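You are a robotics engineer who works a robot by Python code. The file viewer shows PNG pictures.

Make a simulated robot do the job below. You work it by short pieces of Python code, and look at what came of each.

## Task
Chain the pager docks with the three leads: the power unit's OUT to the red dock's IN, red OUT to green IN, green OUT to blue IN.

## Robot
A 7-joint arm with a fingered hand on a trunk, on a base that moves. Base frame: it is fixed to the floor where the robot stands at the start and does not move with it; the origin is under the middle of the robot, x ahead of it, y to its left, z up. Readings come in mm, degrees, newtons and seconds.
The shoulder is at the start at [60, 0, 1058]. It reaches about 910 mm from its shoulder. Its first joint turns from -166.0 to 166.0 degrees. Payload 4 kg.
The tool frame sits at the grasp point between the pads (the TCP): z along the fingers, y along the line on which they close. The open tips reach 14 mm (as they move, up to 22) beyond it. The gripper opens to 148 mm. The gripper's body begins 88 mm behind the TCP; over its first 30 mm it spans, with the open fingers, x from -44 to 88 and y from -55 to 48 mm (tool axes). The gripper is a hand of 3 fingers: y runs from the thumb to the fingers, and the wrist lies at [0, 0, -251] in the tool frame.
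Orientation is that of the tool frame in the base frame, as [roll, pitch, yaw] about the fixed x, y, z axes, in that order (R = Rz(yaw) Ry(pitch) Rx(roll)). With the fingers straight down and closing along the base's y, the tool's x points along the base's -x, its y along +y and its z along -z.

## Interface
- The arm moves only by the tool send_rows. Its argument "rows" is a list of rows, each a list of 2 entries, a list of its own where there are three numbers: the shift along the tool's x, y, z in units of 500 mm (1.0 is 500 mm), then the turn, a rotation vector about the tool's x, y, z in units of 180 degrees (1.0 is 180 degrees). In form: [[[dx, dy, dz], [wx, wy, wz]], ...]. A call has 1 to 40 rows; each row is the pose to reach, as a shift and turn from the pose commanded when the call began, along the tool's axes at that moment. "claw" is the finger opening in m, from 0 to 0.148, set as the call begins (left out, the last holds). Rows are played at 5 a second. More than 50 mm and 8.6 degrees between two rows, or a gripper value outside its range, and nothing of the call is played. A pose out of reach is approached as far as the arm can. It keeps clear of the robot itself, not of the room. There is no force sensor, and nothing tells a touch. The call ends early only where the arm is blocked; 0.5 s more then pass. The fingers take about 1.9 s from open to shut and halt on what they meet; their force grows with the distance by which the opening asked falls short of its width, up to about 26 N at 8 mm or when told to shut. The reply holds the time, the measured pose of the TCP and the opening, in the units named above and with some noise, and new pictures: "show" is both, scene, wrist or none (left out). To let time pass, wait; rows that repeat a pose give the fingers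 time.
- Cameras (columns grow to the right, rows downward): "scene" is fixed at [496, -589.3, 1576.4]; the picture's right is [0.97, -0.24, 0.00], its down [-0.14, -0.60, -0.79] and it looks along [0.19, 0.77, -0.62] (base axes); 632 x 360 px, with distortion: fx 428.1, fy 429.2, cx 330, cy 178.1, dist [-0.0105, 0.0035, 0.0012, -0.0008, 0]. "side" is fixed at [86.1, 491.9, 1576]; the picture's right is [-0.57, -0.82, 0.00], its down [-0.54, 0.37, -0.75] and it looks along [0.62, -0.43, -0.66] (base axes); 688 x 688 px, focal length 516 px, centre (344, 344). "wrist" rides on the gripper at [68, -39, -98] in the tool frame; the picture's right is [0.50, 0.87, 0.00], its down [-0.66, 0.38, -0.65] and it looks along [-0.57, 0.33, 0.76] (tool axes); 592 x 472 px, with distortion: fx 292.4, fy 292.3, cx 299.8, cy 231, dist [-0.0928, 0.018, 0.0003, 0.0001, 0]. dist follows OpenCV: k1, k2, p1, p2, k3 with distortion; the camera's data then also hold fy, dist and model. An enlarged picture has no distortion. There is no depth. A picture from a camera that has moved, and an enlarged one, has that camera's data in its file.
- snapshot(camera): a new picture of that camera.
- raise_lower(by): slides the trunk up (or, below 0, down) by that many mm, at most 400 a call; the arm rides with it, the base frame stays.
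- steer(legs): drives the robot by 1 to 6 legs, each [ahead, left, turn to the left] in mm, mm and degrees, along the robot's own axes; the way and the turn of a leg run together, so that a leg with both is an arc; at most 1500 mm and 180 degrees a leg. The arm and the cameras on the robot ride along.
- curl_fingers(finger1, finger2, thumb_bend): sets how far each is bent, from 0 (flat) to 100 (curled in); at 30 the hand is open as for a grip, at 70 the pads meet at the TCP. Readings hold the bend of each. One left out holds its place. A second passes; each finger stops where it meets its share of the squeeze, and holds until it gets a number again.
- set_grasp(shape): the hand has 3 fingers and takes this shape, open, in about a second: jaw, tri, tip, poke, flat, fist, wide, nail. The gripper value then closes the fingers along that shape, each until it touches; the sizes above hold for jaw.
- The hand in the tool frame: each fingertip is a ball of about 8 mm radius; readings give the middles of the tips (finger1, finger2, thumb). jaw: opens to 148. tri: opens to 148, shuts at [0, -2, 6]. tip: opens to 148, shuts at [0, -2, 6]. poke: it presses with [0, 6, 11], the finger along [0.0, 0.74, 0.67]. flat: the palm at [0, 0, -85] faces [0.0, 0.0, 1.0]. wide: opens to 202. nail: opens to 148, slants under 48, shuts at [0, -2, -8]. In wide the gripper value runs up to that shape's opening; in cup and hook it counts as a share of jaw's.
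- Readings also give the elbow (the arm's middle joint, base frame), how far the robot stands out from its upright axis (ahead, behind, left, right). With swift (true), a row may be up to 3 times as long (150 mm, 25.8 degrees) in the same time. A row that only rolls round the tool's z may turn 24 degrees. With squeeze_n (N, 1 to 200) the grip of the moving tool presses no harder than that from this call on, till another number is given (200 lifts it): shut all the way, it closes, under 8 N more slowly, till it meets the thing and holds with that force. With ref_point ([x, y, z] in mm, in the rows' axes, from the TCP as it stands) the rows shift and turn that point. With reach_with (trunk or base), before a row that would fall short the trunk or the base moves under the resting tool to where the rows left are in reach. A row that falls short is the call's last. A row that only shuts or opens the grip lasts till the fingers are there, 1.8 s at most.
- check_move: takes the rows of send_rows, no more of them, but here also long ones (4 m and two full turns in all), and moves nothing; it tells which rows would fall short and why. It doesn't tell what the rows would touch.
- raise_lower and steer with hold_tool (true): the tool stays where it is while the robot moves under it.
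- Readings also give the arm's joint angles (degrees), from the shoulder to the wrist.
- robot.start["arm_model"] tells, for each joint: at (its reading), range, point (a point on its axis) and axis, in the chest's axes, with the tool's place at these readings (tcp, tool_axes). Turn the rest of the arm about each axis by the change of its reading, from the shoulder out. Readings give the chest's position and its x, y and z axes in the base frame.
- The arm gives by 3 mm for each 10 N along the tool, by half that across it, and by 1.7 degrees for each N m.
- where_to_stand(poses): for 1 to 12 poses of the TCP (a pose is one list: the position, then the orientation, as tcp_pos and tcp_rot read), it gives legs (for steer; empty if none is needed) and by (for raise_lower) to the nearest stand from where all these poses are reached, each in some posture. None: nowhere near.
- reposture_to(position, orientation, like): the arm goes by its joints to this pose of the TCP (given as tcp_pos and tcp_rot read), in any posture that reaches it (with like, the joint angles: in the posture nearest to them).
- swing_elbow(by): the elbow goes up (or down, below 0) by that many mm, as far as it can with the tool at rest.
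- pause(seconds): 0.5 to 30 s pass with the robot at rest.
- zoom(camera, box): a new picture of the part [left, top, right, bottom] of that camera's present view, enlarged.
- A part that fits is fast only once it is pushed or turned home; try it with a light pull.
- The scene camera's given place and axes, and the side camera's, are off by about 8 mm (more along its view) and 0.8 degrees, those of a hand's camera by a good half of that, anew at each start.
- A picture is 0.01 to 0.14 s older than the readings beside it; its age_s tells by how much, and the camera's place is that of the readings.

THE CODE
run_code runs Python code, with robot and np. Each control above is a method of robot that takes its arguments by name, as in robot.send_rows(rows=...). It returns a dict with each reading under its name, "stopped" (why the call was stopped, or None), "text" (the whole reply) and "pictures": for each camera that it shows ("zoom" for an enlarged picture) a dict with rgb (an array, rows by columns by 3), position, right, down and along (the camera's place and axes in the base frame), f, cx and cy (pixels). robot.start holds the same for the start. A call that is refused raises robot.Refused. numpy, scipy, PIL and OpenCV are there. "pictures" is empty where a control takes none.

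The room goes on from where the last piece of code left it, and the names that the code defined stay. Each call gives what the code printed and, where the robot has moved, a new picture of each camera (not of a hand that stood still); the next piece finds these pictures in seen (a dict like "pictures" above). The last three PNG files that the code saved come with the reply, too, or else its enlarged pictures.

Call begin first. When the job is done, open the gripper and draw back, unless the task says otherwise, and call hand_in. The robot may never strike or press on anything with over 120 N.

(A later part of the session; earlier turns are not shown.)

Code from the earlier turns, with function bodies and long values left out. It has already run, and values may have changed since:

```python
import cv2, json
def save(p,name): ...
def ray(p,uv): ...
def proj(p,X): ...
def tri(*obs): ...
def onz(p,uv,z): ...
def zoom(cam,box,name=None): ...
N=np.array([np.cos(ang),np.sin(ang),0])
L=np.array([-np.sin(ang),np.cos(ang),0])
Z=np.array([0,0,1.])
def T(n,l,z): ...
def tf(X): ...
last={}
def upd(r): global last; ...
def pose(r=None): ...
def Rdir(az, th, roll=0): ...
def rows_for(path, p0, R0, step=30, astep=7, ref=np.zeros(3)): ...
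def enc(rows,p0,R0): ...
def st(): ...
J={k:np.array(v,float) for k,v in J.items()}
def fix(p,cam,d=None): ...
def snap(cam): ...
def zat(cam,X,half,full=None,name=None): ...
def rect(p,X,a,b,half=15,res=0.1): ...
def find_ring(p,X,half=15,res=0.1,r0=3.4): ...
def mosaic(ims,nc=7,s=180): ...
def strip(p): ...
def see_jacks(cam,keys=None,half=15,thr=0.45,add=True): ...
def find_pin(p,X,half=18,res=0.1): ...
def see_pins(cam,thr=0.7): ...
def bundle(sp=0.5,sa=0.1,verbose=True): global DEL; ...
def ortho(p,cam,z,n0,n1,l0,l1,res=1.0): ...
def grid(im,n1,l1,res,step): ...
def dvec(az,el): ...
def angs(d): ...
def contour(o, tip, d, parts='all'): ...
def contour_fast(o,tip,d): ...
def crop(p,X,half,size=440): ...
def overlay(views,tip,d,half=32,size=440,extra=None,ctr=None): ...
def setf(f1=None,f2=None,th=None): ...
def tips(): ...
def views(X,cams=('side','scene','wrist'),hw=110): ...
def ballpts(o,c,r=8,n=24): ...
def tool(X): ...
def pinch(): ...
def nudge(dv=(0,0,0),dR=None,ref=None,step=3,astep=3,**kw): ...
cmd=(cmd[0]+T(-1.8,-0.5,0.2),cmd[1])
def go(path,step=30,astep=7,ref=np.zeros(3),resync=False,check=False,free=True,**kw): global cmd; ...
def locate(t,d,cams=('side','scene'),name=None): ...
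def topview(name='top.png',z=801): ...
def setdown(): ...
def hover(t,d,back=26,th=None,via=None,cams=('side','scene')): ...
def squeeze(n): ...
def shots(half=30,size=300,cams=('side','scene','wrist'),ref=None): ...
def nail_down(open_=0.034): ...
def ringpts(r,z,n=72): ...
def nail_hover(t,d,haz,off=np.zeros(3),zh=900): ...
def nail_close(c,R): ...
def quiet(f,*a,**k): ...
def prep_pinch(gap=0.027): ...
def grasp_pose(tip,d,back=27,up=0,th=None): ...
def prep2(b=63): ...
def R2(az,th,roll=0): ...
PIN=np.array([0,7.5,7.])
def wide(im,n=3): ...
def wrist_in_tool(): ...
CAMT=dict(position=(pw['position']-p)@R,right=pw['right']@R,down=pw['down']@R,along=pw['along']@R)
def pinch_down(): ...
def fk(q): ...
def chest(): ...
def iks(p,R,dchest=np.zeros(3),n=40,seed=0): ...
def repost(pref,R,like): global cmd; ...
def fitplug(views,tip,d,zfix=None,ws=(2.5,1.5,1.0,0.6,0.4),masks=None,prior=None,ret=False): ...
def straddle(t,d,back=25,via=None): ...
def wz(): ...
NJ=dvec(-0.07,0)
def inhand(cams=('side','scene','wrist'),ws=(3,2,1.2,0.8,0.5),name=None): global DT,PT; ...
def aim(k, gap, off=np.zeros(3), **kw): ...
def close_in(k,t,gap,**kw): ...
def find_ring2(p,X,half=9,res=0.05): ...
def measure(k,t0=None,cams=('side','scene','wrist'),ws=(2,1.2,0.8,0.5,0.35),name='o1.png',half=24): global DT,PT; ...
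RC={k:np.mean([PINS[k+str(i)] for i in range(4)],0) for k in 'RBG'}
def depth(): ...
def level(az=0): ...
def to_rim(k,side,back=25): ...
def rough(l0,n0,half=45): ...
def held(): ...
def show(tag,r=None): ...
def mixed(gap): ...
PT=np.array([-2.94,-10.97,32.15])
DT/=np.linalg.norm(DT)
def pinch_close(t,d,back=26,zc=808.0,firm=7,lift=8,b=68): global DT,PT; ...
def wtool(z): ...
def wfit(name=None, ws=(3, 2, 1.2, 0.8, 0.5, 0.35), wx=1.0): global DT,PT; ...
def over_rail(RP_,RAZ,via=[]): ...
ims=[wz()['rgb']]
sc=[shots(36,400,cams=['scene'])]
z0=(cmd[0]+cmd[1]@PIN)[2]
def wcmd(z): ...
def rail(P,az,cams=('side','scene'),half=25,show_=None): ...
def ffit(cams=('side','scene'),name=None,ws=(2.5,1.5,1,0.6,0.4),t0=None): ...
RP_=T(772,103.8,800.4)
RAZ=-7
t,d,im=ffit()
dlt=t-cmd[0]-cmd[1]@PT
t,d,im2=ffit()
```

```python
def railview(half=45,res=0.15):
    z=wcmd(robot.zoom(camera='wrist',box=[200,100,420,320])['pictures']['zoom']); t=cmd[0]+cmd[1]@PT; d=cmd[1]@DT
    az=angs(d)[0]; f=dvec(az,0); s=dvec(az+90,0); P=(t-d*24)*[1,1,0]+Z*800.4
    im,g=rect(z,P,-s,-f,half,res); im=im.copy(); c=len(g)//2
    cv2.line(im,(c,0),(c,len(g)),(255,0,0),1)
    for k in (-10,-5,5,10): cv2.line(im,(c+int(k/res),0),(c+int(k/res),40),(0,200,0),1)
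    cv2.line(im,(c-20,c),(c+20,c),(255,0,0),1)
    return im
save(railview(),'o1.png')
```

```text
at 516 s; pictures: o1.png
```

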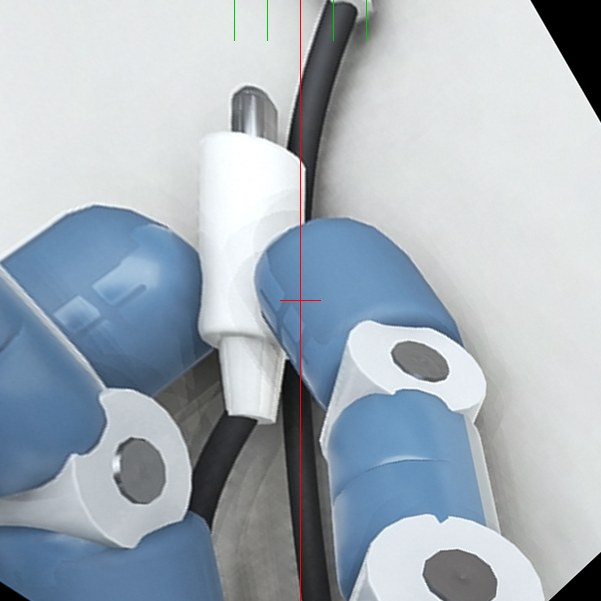

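```python
ims=[wz()['rgb']]
for zc in [812.5,810.5,808.5,806.5,805]:
    quiet(nudge,Z*(zc-(cmd[0]+cmd[1]@PIN)[2]),step=2,free=False); upd(robot.pause(seconds=0.5)); print(zc,tf(pinch()),last['fingertips'][:2])
ims.append(wz()['rgb']); rv=railview()
quiet(nudge,Z*13,step=3,free=False); upd(robot.pause(seconds=0.5)); ims.append(wz()['rgb']); print(last['fingertips'])
wfit(); depth()
save(np.hstack([i[:,60:520] for i in ims]),'o1.png'); save(rv,'o2.png')
```

```text
812.5 [767.45 106.46 811.85] [[11.5, 6.1, 7.8], [-11.6, 5.7, 7.4]]
810.5 [766.83 106.3  809.25] [[11.5, 6.1, 7.8], [-11.4, 4.8, 7.1]]
808.5 [767.41 105.08 808.34] [[12.1, 4.7, 6.4], [-11.4, 4.8, 7.1]]
806.5 [767.22 107.35 807.44] [[12.1, 4.6, 7.1], [-10.5, 5.5, 6.0]]
805 [766.19 106.5  806.54] [[12.1, 4.6, 7.1], [-12.2, 3.7, 6.9]]
[[10.6, 6.0, 6.6], [-11.2, 6.5, 7.3], [-0.1, 27.3, -40.7]]
wrist fit: in tool [ -0.62 -11.05  31.28] [-0.02 -0.68  0.73] az,el [-8.3 -1.7]
pinch 29.6 mm behind the tip, 3.9 mm above the axis; tips apart 21.8
at 524 s; pictures: scene, wrist, side, o1.png, o2.png
```

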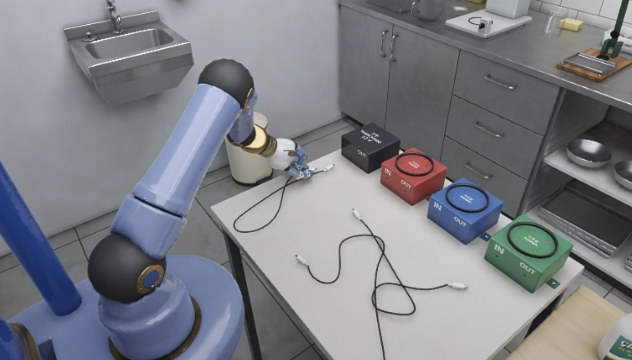

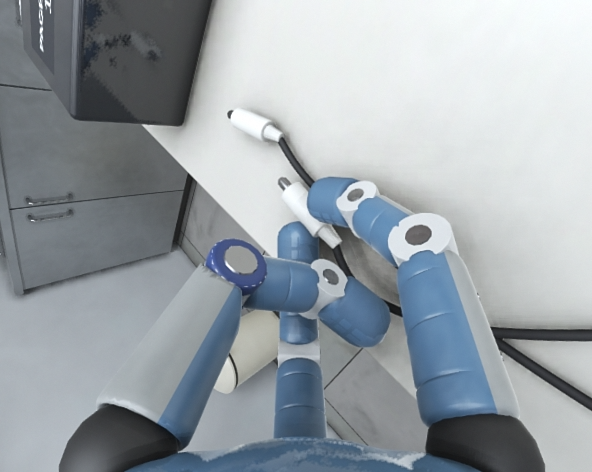

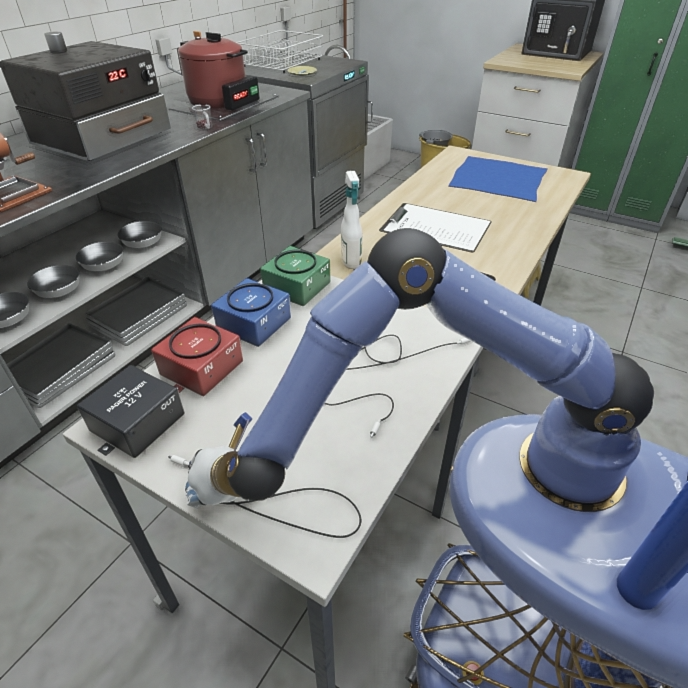

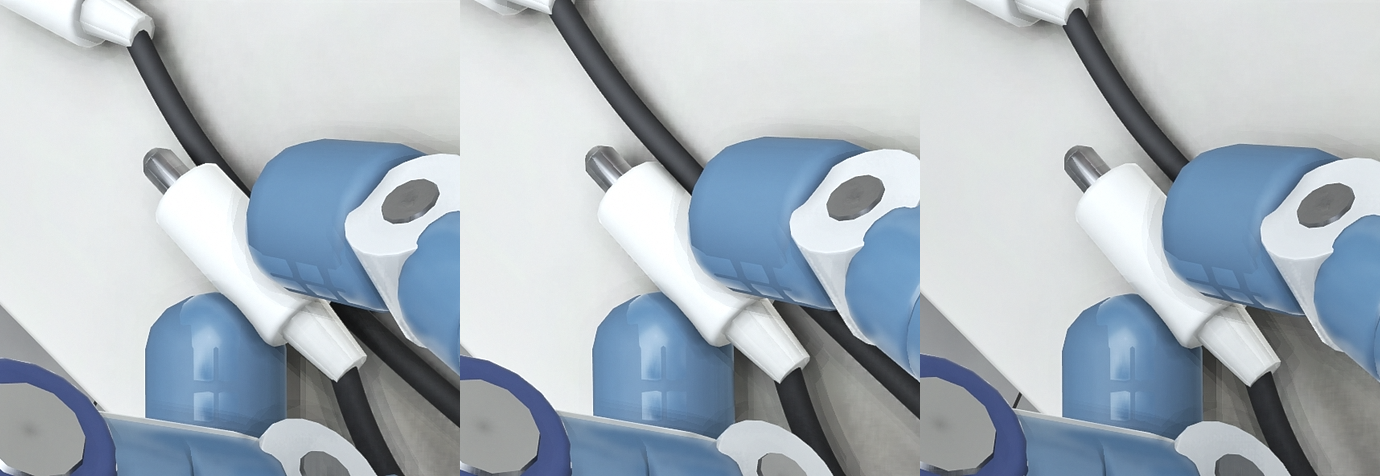

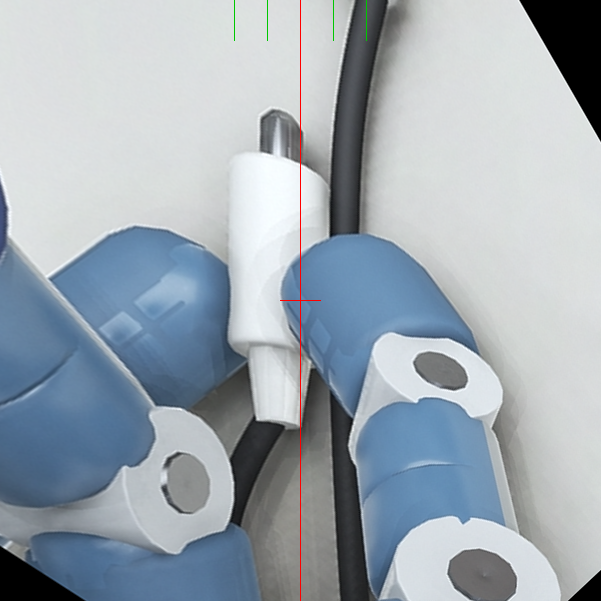

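```python
PT=np.array([-0.2,-9.8,31.2]); DT=np.array([-0.02,-0.70,0.714]); DT/=np.linalg.norm(DT)
def has_plug():
    z=wz(); q=wcmd(z); P=cmd[0]+cmd[1]@(PT-DT*13); u,v=proj(q,P).astype(int); c=z['rgb'][v-6:v+6,u-6:u+6].reshape(-1,3).mean(0)
    P=cmd[0]+cmd[1]@(PT-DT*4); u,v=proj(q,P).astype(int); c2=z['rgb'][v-4:v+4,u-4:u+4].reshape(-1,3).mean(0)
    return c.min()>195 and c2.min()<170,z['rgb']
R=level(0)
go([(T(815,60,818),R),(T(870,-68,815),R),(T(892,-68,815),R)],ref=PT,step=7,astep=2); ok,im1=has_plug(); print(ok,last['fingertips'])
if ok:
    c=RC['R']*[1,1,0]+L*50.0
    go([(T(892,-68,896),R),(c+N*26+Z*896,R),(c+N*26+Z*892,R)],ref=PT,step=5); upd(robot.pause(seconds=0.5)); st()
    ok,im2=has_plug(); print(ok,last['fingertips'])
    wfit(); t,d,im=ffit(name='o2.png'); print('axis at 26',tf(t-d*26),'rim',tf(c))
    save(np.hstack([im1,im2]),'o1.png')
```

```text
True [[11.6, 5.1, 7.7], [-11.7, 5.5, 7.6], [-0.1, 27.3, -40.7]]
tcp(n,l,z) [967.78 -67.58 907.4 ] err [-0.43  0.33  0.42] [-0.04 -0.02  0.13] q [0.6, 53.4, 23.4, 74.0, 104.1, -23.7, 70.8] trunk [-493.0, 97.0]
False [[11.6, 5.1, 7.7], [-11.7, 5.5, 7.6], [-0.1, 27.3, -40.7]]
wrist fit: in tool [  0.88 -11.04  30.3 ] [-0.01 -0.69  0.72] az,el [-0.6 -0.7]
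fixed fit [996.13 -69.42 893.13] [-1.8  1.3] minus expected [-1.42 -0.08 -0.53]
axis at 26 [970.15 -68.58 892.53] rim [971.46 -68.36   0.  ]
at 539 s; pictures: scene, wrist, side, o2.png, o1.png
```

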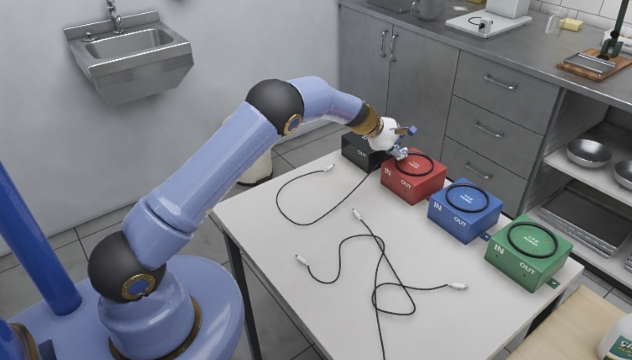

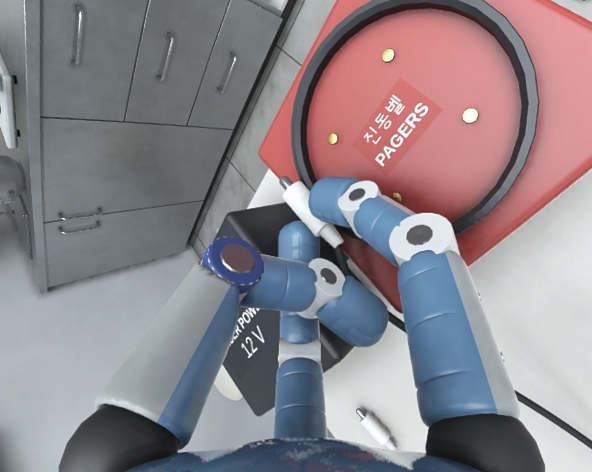

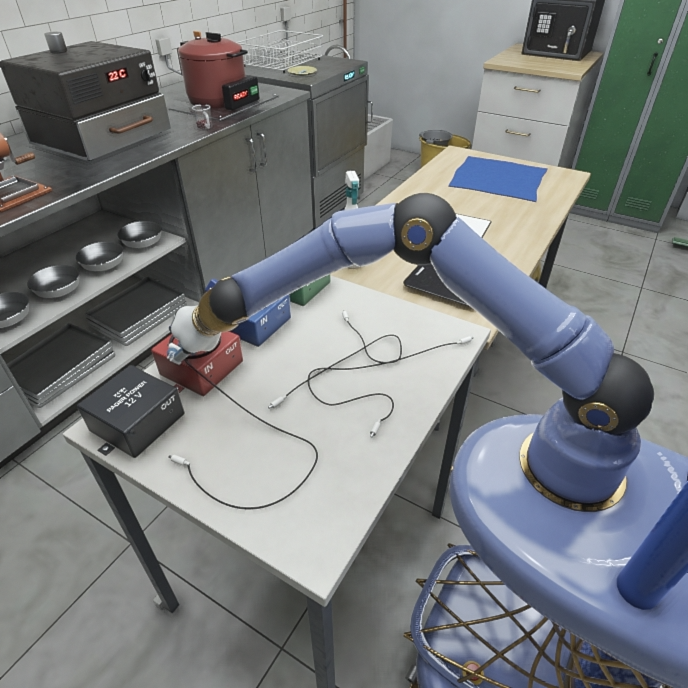

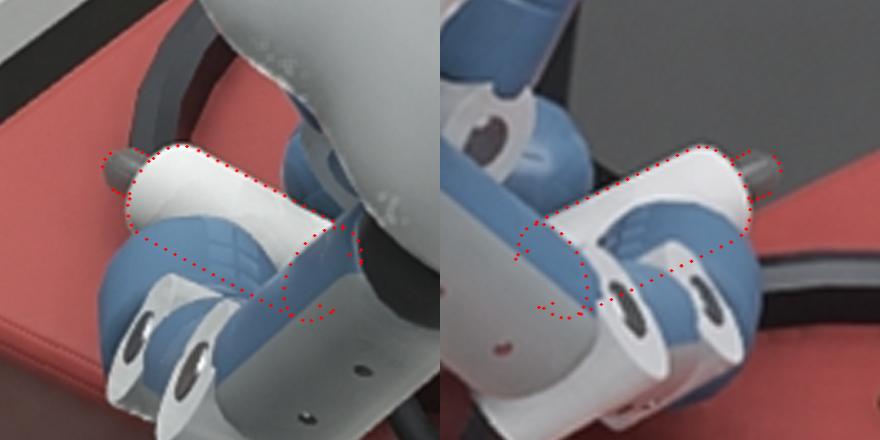

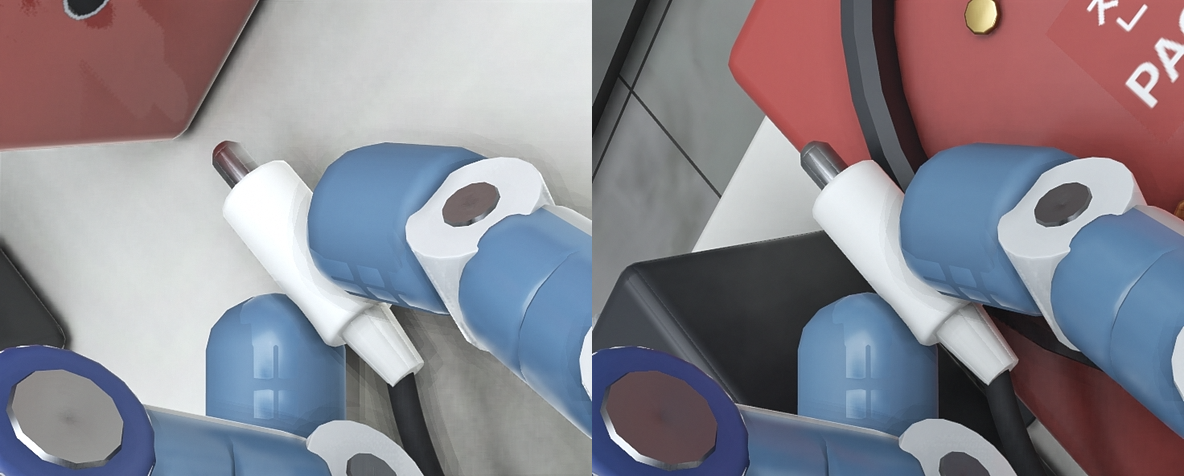

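```python
ims=[wz()['rgb']]; print((cmd[0]+cmd[1]@PIN)[2])
for zc in [893,891,889,887,885]:
    quiet(nudge,Z*(zc-(cmd[0]+cmd[1]@PIN)[2]),step=2,free=False); upd(robot.pause(seconds=0.5)); print(zc,tf(pinch()),last['fingertips'][:2])
    if zc in (889,885): ims.append(wz()['rgb'])
save(np.hstack([i[:,60:520] for i in ims]),'o1.png'); save(wide(shots(32,440)),'o2.png')
```

```text
896.7277546679503
893 [967.59 -68.65 893.34] [[11.6, 5.1, 7.7], [-11.7, 5.5, 7.6]]
891 [967.03 -67.74 891.64] [[12.2, 4.8, 7.9], [-11.3, 5.0, 6.9]]
889 [968.16 -67.89 890.84] [[12.2, 4.8, 7.9], [-11.3, 5.0, 6.9]]
887 [967.14 -67.24 889.54] [[11.5, 3.5, 6.9], [-10.1, 3.4, 7.3]]
885 [966.39 -67.01 888.04] [[12.0, 3.5, 8.2], [-10.8, 3.3, 6.9]]
at 545 s; pictures: scene, wrist, side, o1.png, o2.png
```

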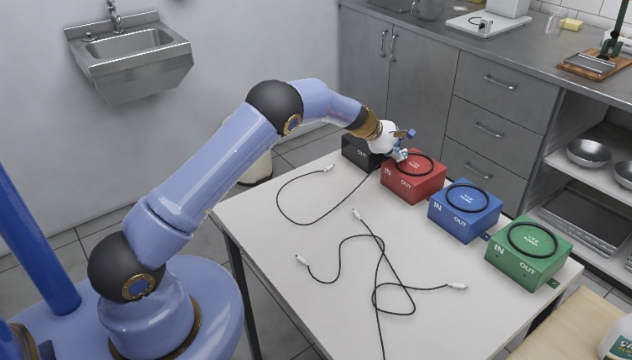

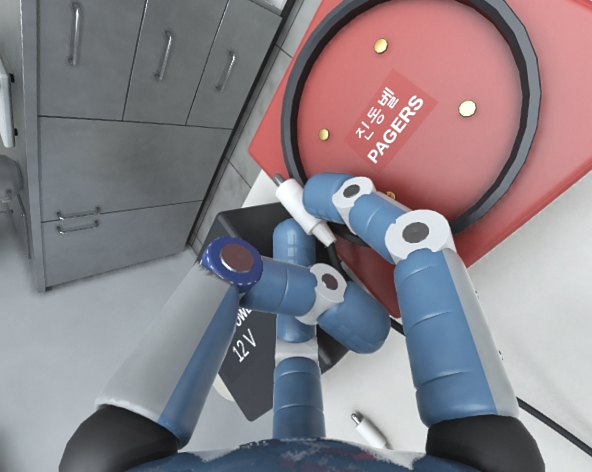

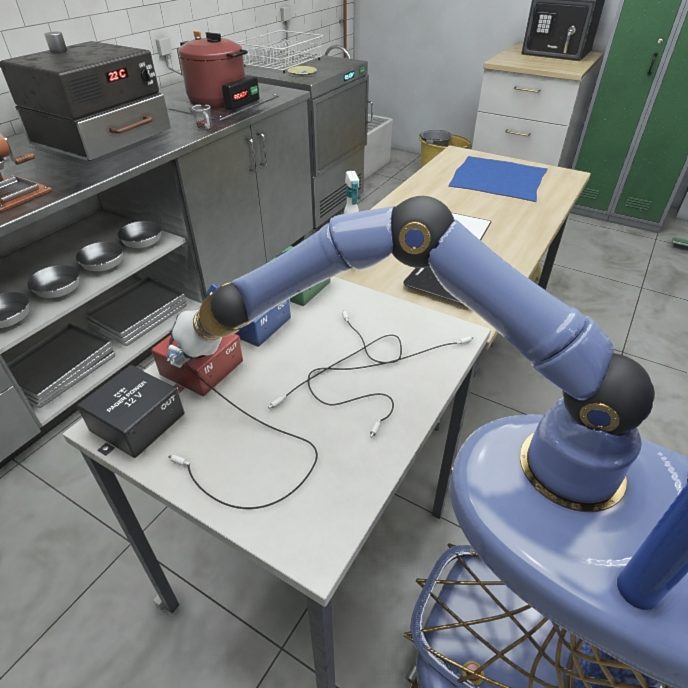

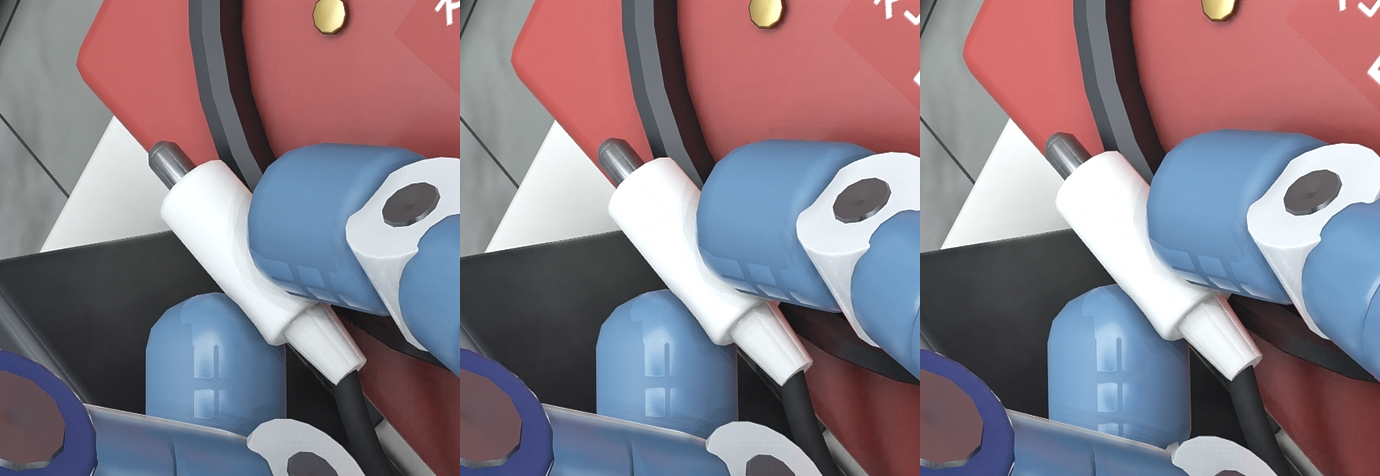

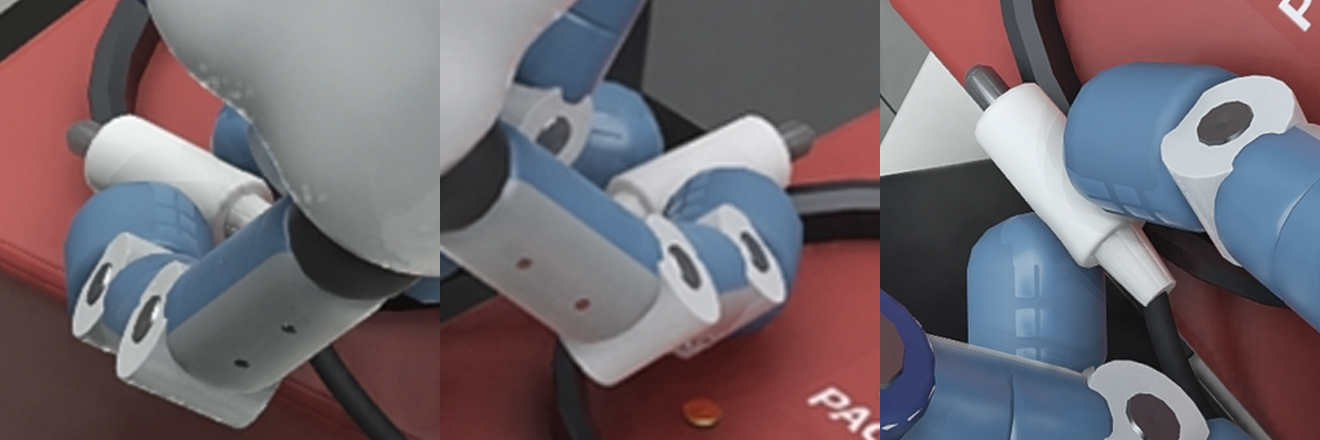

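```python
ims=[]
setf(66,66); print(tf(pinch())); ims.append(wz()['rgb'])
setf(65.2,65.2); print(tf(pinch())); ims.append(wz()['rgb']); s1=wide(shots(32,440))
save(np.hstack([i[:,60:520] for i in ims]),'o1.png'); save(s1,'o2.png')
```

```text
bend [66.0, 66.0, 100.0] tips [[12.9, 7.0, 5.8], [-14.1, 8.0, 5.5], [0.0, 27.4, -41.9]]
[966.98 -66.66 886.94]
bend [65.0, 65.0, 100.0] tips [[15.2, 9.3, 6.2], [-15.0, 7.4, 5.6], [0.8, 27.8, -37.9]]
[966.98 -66.66 886.84]
at 547 s; pictures: scene, wrist, side, o1.png, o2.png
```

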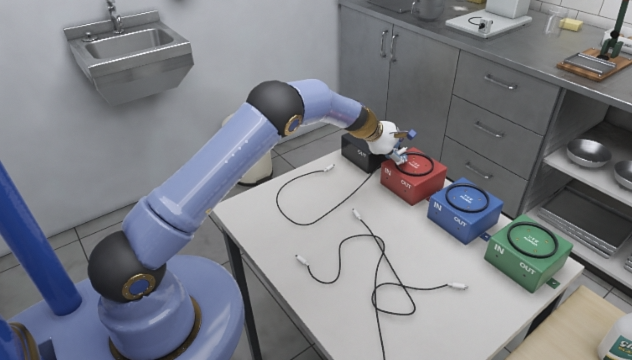

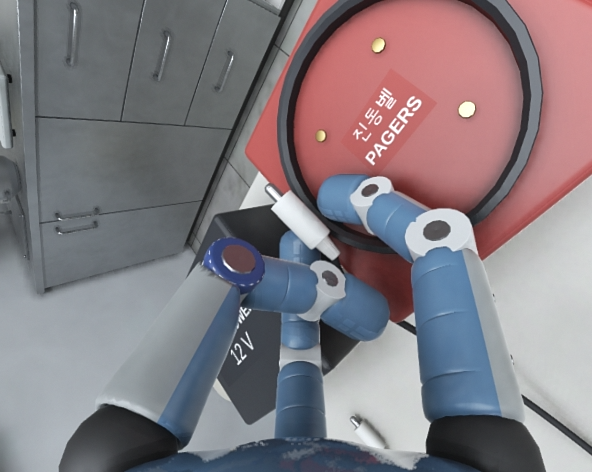

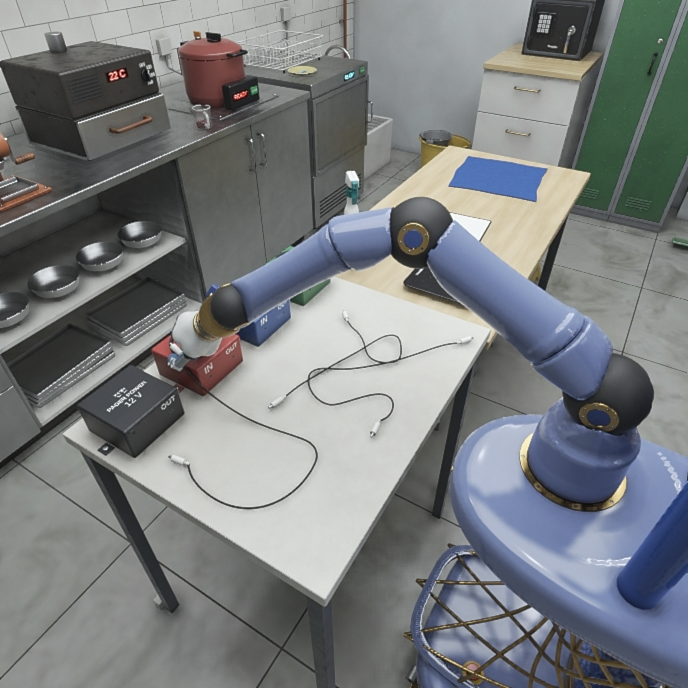

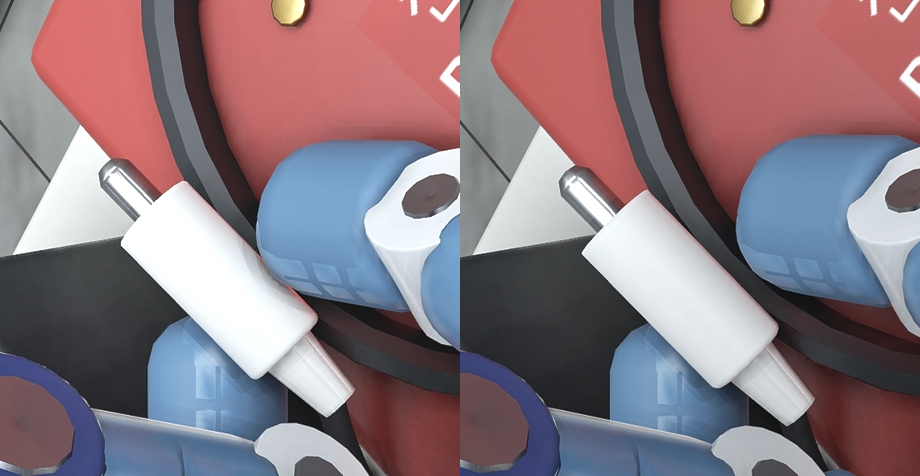

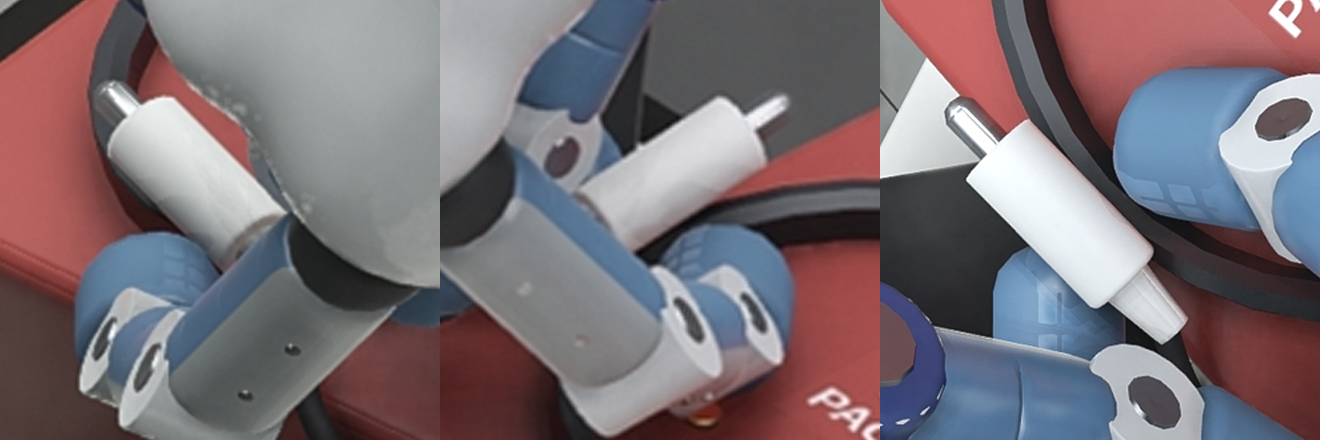

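```python
t0=T(993,-65,903); 
V=views(t0-dvec(0,25)*15,hw=90); V[2]=wcmd(V[2]); V[2]['position']=V[2]['position']+(pose()[0]-cmd[0])*0.8
Q=[crop(v,cmd[0]+cmd[1]@PIN,32,440) for v in V]
a,e=tri((Q[0],(104,88)),(Q[1],(343,100)),(Q[2],(74,104))); b,e2=tri((Q[0],(256,250)),(Q[1],(157,225)),(Q[2],(246,282)))
print(tf(a),e,tf(b),e2)
t,d=fitplug(V,a,(a-b)/np.linalg.norm(a-b),ws=(2,1.2,0.8,0.5)); print(tf(t),angs(d)); save(overlay(V,t,d),'o1.png')
print('tips',tf(tips()[:2]))
for s in (20,26,30,35): print(s,tf(t-d*s))
```

```text
[989.99 -70.67 898.4 ] [0.1, 1.1, 1.0] [958.14 -64.92 886.33] [0.5, 0.3, 0.4]
[989.43 -69.87 899.13] (np.float64(-8.934947439514385), np.float64(17.938504278125038))
tips [[964.88 -81.82 886.11]
 [966.31 -51.64 887.89]]
20 [970.63 -66.91 892.97]
26 [964.99 -66.02 891.12]
30 [961.23 -65.43 889.89]
35 [956.53 -64.69 888.35]
at 547 s; pictures: o1.png
```

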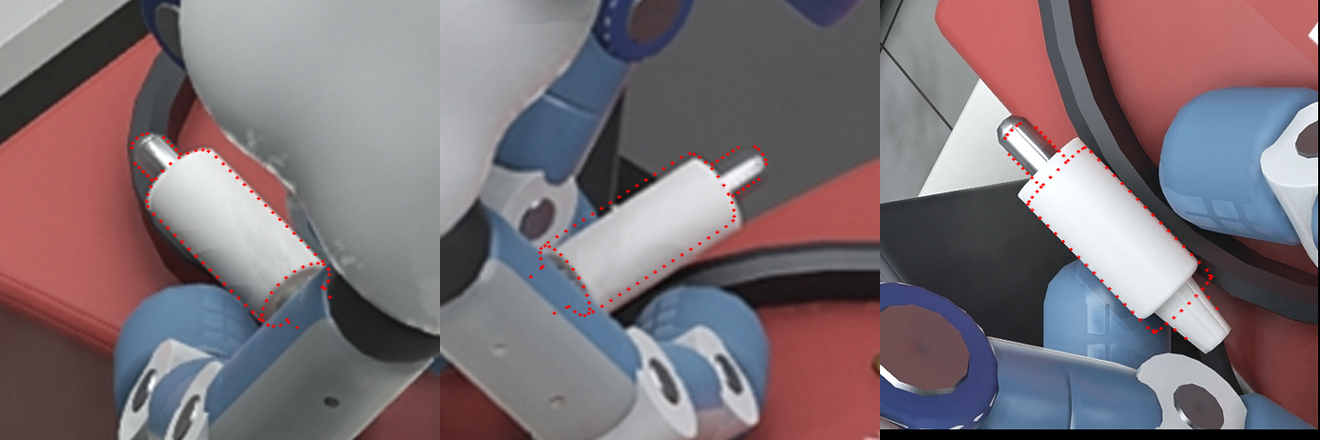

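```python
ims=[]
quiet(nudge,Z*3.2,step=1,free=False); print(tf(pinch())); ims.append(wz()['rgb'])
setf(66.5,66.5); setf(68,68); ims.append(wz()['rgb'])
squeeze(12); setf(68.5,68.5)
quiet(nudge,Z*10,step=2,free=False); upd(robot.pause(seconds=0.5)); ims.append(wz()['rgb']); print(last['fingertips'])
save(np.hstack([i[:,60:520] for i in ims]),'o1.png')
p,R=pose(); PT=(t+Z*10+N*1.5-p)@R; DT=d@R
wfit(name='o3.png'); depth(); t,d,im=ffit(name='o2.png',ws=(4,2.5,1.5,1,0.6,0.4))
```

```text
[966.04 -67.76 888.64]
bend [66.0, 65.0, 100.0] tips [[13.7, 8.1, 6.2], [-14.1, 8.3, 7.2], [0.2, 29.1, -38.7]]
bend [66.0, 68.0, 100.0] tips [[12.9, 7.3, 7.5], [-10.4, 5.6, 6.3], [0.0, 29.2, -38.0]]
bend [67.0, 67.0, 100.0] tips [[12.0, 5.5, 6.1], [-11.4, 6.5, 6.5], [-0.3, 27.0, -40.8]]
[[12.0, 5.5, 6.1], [-11.4, 6.5, 6.5], [0.3, 27.9, -41.5]]
wrist fit: in tool [ -0.34 -18.93  16.4 ] [ 0.02 -0.91  0.42] az,el [-2.  21.2]
pinch 26.9 mm behind the tip, -1.2 mm above the axis; tips apart 23.4
fixed fit [990.61 -69.86 912.59] [-2.2 21.1] minus expected [-2.56 -1.8   2.1 ]
at 555 s; pictures: scene, wrist, side, o1.png, o3.png, o2.png
```

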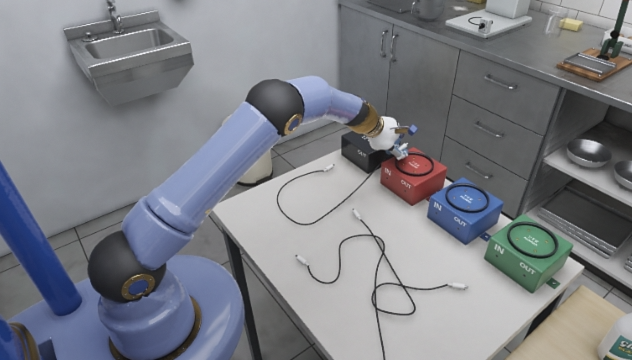

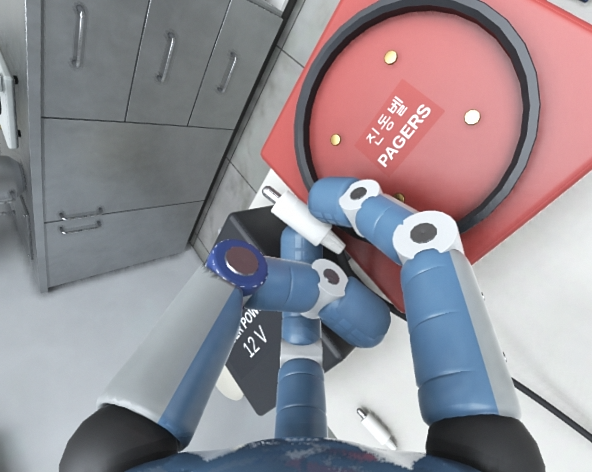

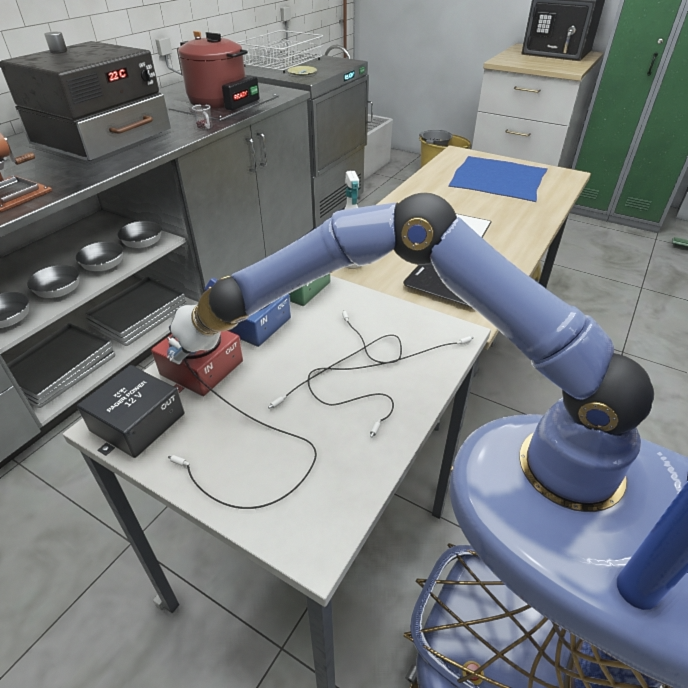

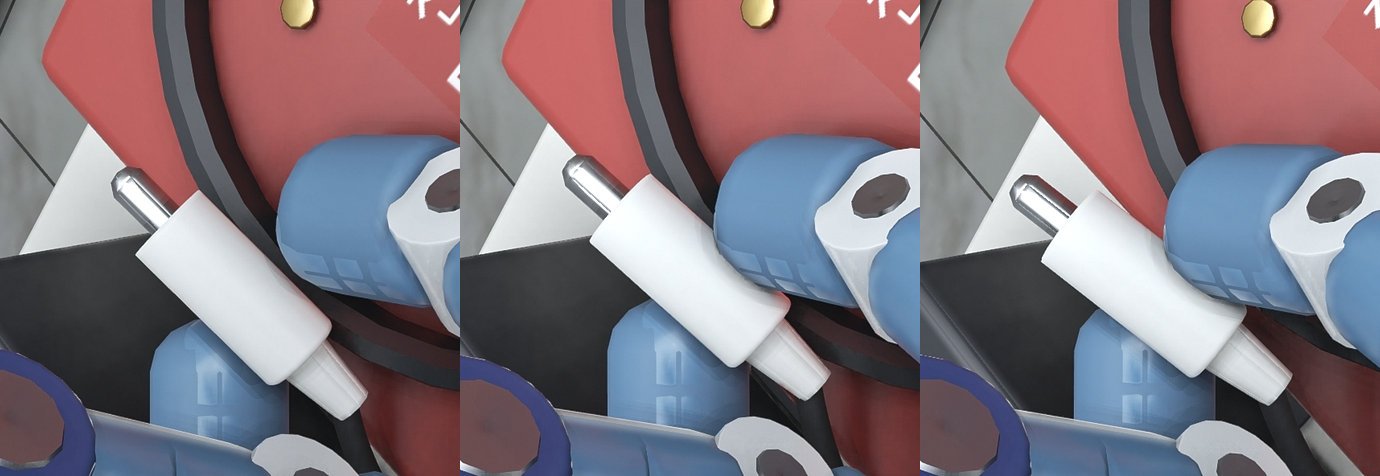

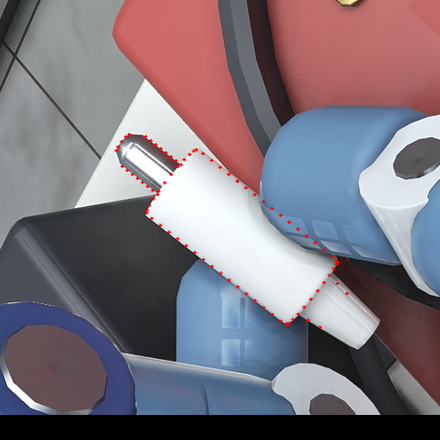

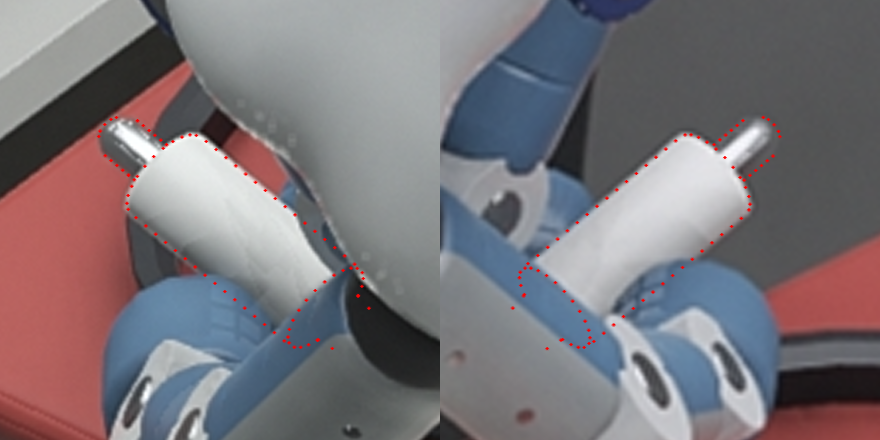

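```python
PT=(t-cmd[0])@cmd[1]*0.6+PT*0.4
def from_rim(k,gap=12):
    t=tf(cmd[0]+cmd[1]@PT); R=level(-0.07); j=tf(J[k])
    path=[(T(t[0],t[1],t[2]+4),cmd[1]),(T(885,t[1],t[2]+4),cmd[1]),(T(880,j[1],880),R),(T(885,j[1],j[2]),R),(J[k]-NJ*gap,R)]
    s=go(path,ref=PT,check=True); print(s)
    if 'every row' in s:
        go(path,ref=PT,step=7,astep=2); upd(robot.pause(seconds=0.5)); st(); return True
if from_rim('Ri'):
    wfit(); t,d,V=measure('Ri',ws=(3,2,1.2,0.8,0.5,0.35))
```

```text
every row is in reach
fingertips at the last pose, as now bent (base frame): [[831.0, 267.0, 834.0], [821.0, 288.0, 833.0], [790.0, 261.0, 868.0]]
tcp(n,l,z) [870.65 -82.67 841.9 ] err [-0.24  0.14 -0.13] [ 0.13 -0.19 -0.02] q [10.2, 53.4, 34.6, 82.8, 123.3, -35.1, 48.7] trunk [-493.0, 97.0]
wrist fit: in tool [ -0.84 -19.12  15.81] [-0.01 -0.92  0.4 ] az,el [1.2 1.1]
wrist ring 4.8 [-0.28  0.4   0.16]; 
tip - jack (n,l,z) [-13.53   0.86  -1.38] az,el [ 5.1 -4.6] in tool [  0.09 -17.27  15.05] [-0.07 -0.87  0.49]
at 565 s; pictures: scene, wrist, side, o1.png
```

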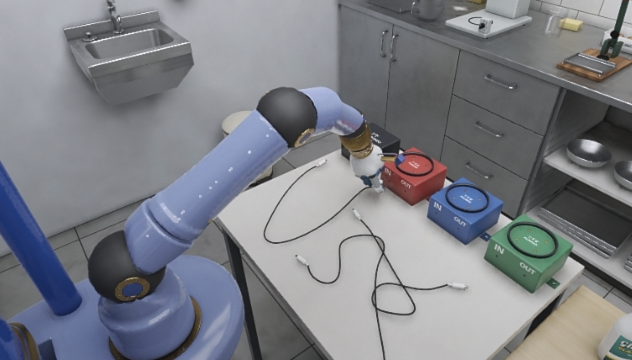

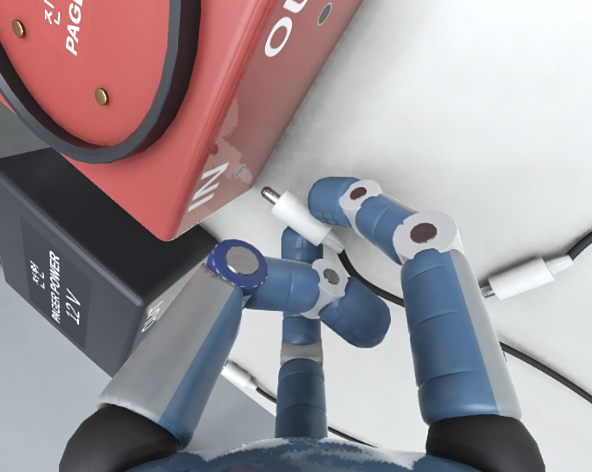

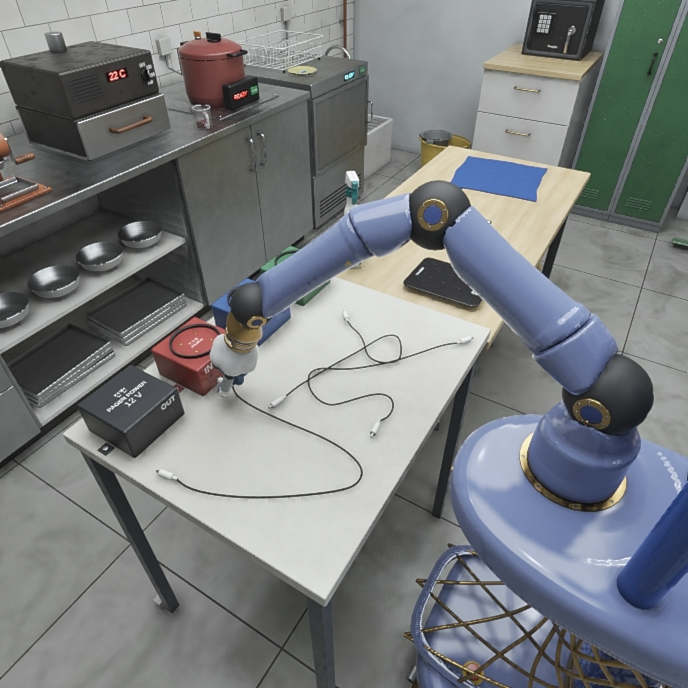

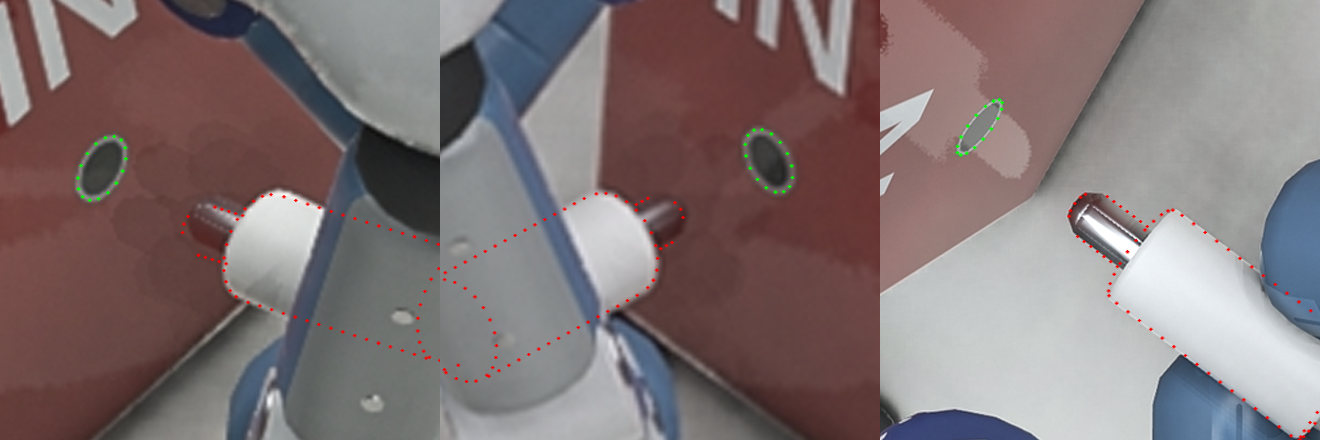

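```python
def measure(k,t0=None,cams=('side','scene','wrist'),ws=(2,1.2,0.8,0.5,0.35),name='o1.png',half=24,smax=14.5,refit=True):
    global PT,DT
    if refit: quiet(wfit,ws=(2,1.2,0.8,0.5,0.35))
    p,R=pose(); t=p+R@PT if t0 is None else t0; d=R@DT; d0=d.copy(); V=[]; use=[]; masks=[]
    for cam in cams:
        z=zat(cam,(t-d*15+J[k])/2,{'wrist':90,'scene':53,'side':58}[cam])
        if z is None: continue
        z=fix(z,cam); ok=True
        if cam=='wrist':
            Y,c=find_ring2(z,J[k]); ok=c>2.5
            o,v=z['position'],Y-z['position']; v=v/np.linalg.norm(v); e=J[k]-Y; e=e-v*(e@v)
            print(cam,'ring %.1f'%c,tf(e),end='; ')
            if ok: z['position']=o+e
        V.append(z); use.append(ok)
        if ok: masks.append((lambda P,K:((P-J[k])@NJ<-0.3)) if cam=='wrist' else (lambda P,K:((P[0]-P)@d0<smax-2)&((P-J[k])@NJ<-0.3)))
    t,d=fitplug([v for v,u in zip(V,use) if u],t,d,ws=ws,masks=masks,prior=lambda t,d:np.tile((d-d0)*12,6))
    print('\ntip - jack (n,l,z)',tf(t-J[k]),'az,el',np.round(angs(d),1),'in tool',(t-p)@R,'wrist alone',PT,DT)
    a=np.linspace(0,2*np.pi,16,endpoint=False)[:,None]
    im=overlay(V,t,d,half=half,extra=J[k]+3.75*(L*np.cos(a)+Z*np.sin(a)),ctr=(t-d*20+J[k])/2)
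    if name: save(im,name)
    return t,d,V
PT=np.array([-0.84,-19.12,15.81]); DT=np.array([0,-0.915,0.40]); DT/=np.linalg.norm(DT)
t,d,V=measure('Ri',name='o2.png')
nudge(J['Ri']-NJ*3-t,step=3,free=False); upd(robot.pause(seconds=0.7)); st()
t,d,V=measure('Ri',t0=J['Ri']-NJ*3)
```

```text
wrist ring 4.8 [-0.28  0.4   0.16]; 
tip - jack (n,l,z) [-13.48  -0.03  -0.13] az,el [1.1 1. ] in tool [  0.96 -17.82  13.92] wrist alone [ -0.69 -19.08  15.91] [-0.   -0.91  0.41]
tcp(n,l,z) [881.51 -83.35 842.3 ] err [ 0.14 -0.57  0.14] [-0.17  0.21 -0.02] q [9.8, 55.4, 35.3, 78.9, 124.1, -37.4, 46.3] trunk [-493.0, 97.0]
wrist ring 5.0 [0.32 0.25 0.24]; 
tip - jack (n,l,z) [-2.29 -0.33  0.2 ] az,el [1.3 0.6] in tool [  0.57 -18.2   14.  ] wrist alone [ -0.81 -19.08  15.89] [-0.01 -0.91  0.41]
at 566 s; pictures: scene, wrist, side, o2.png, o1.png
```

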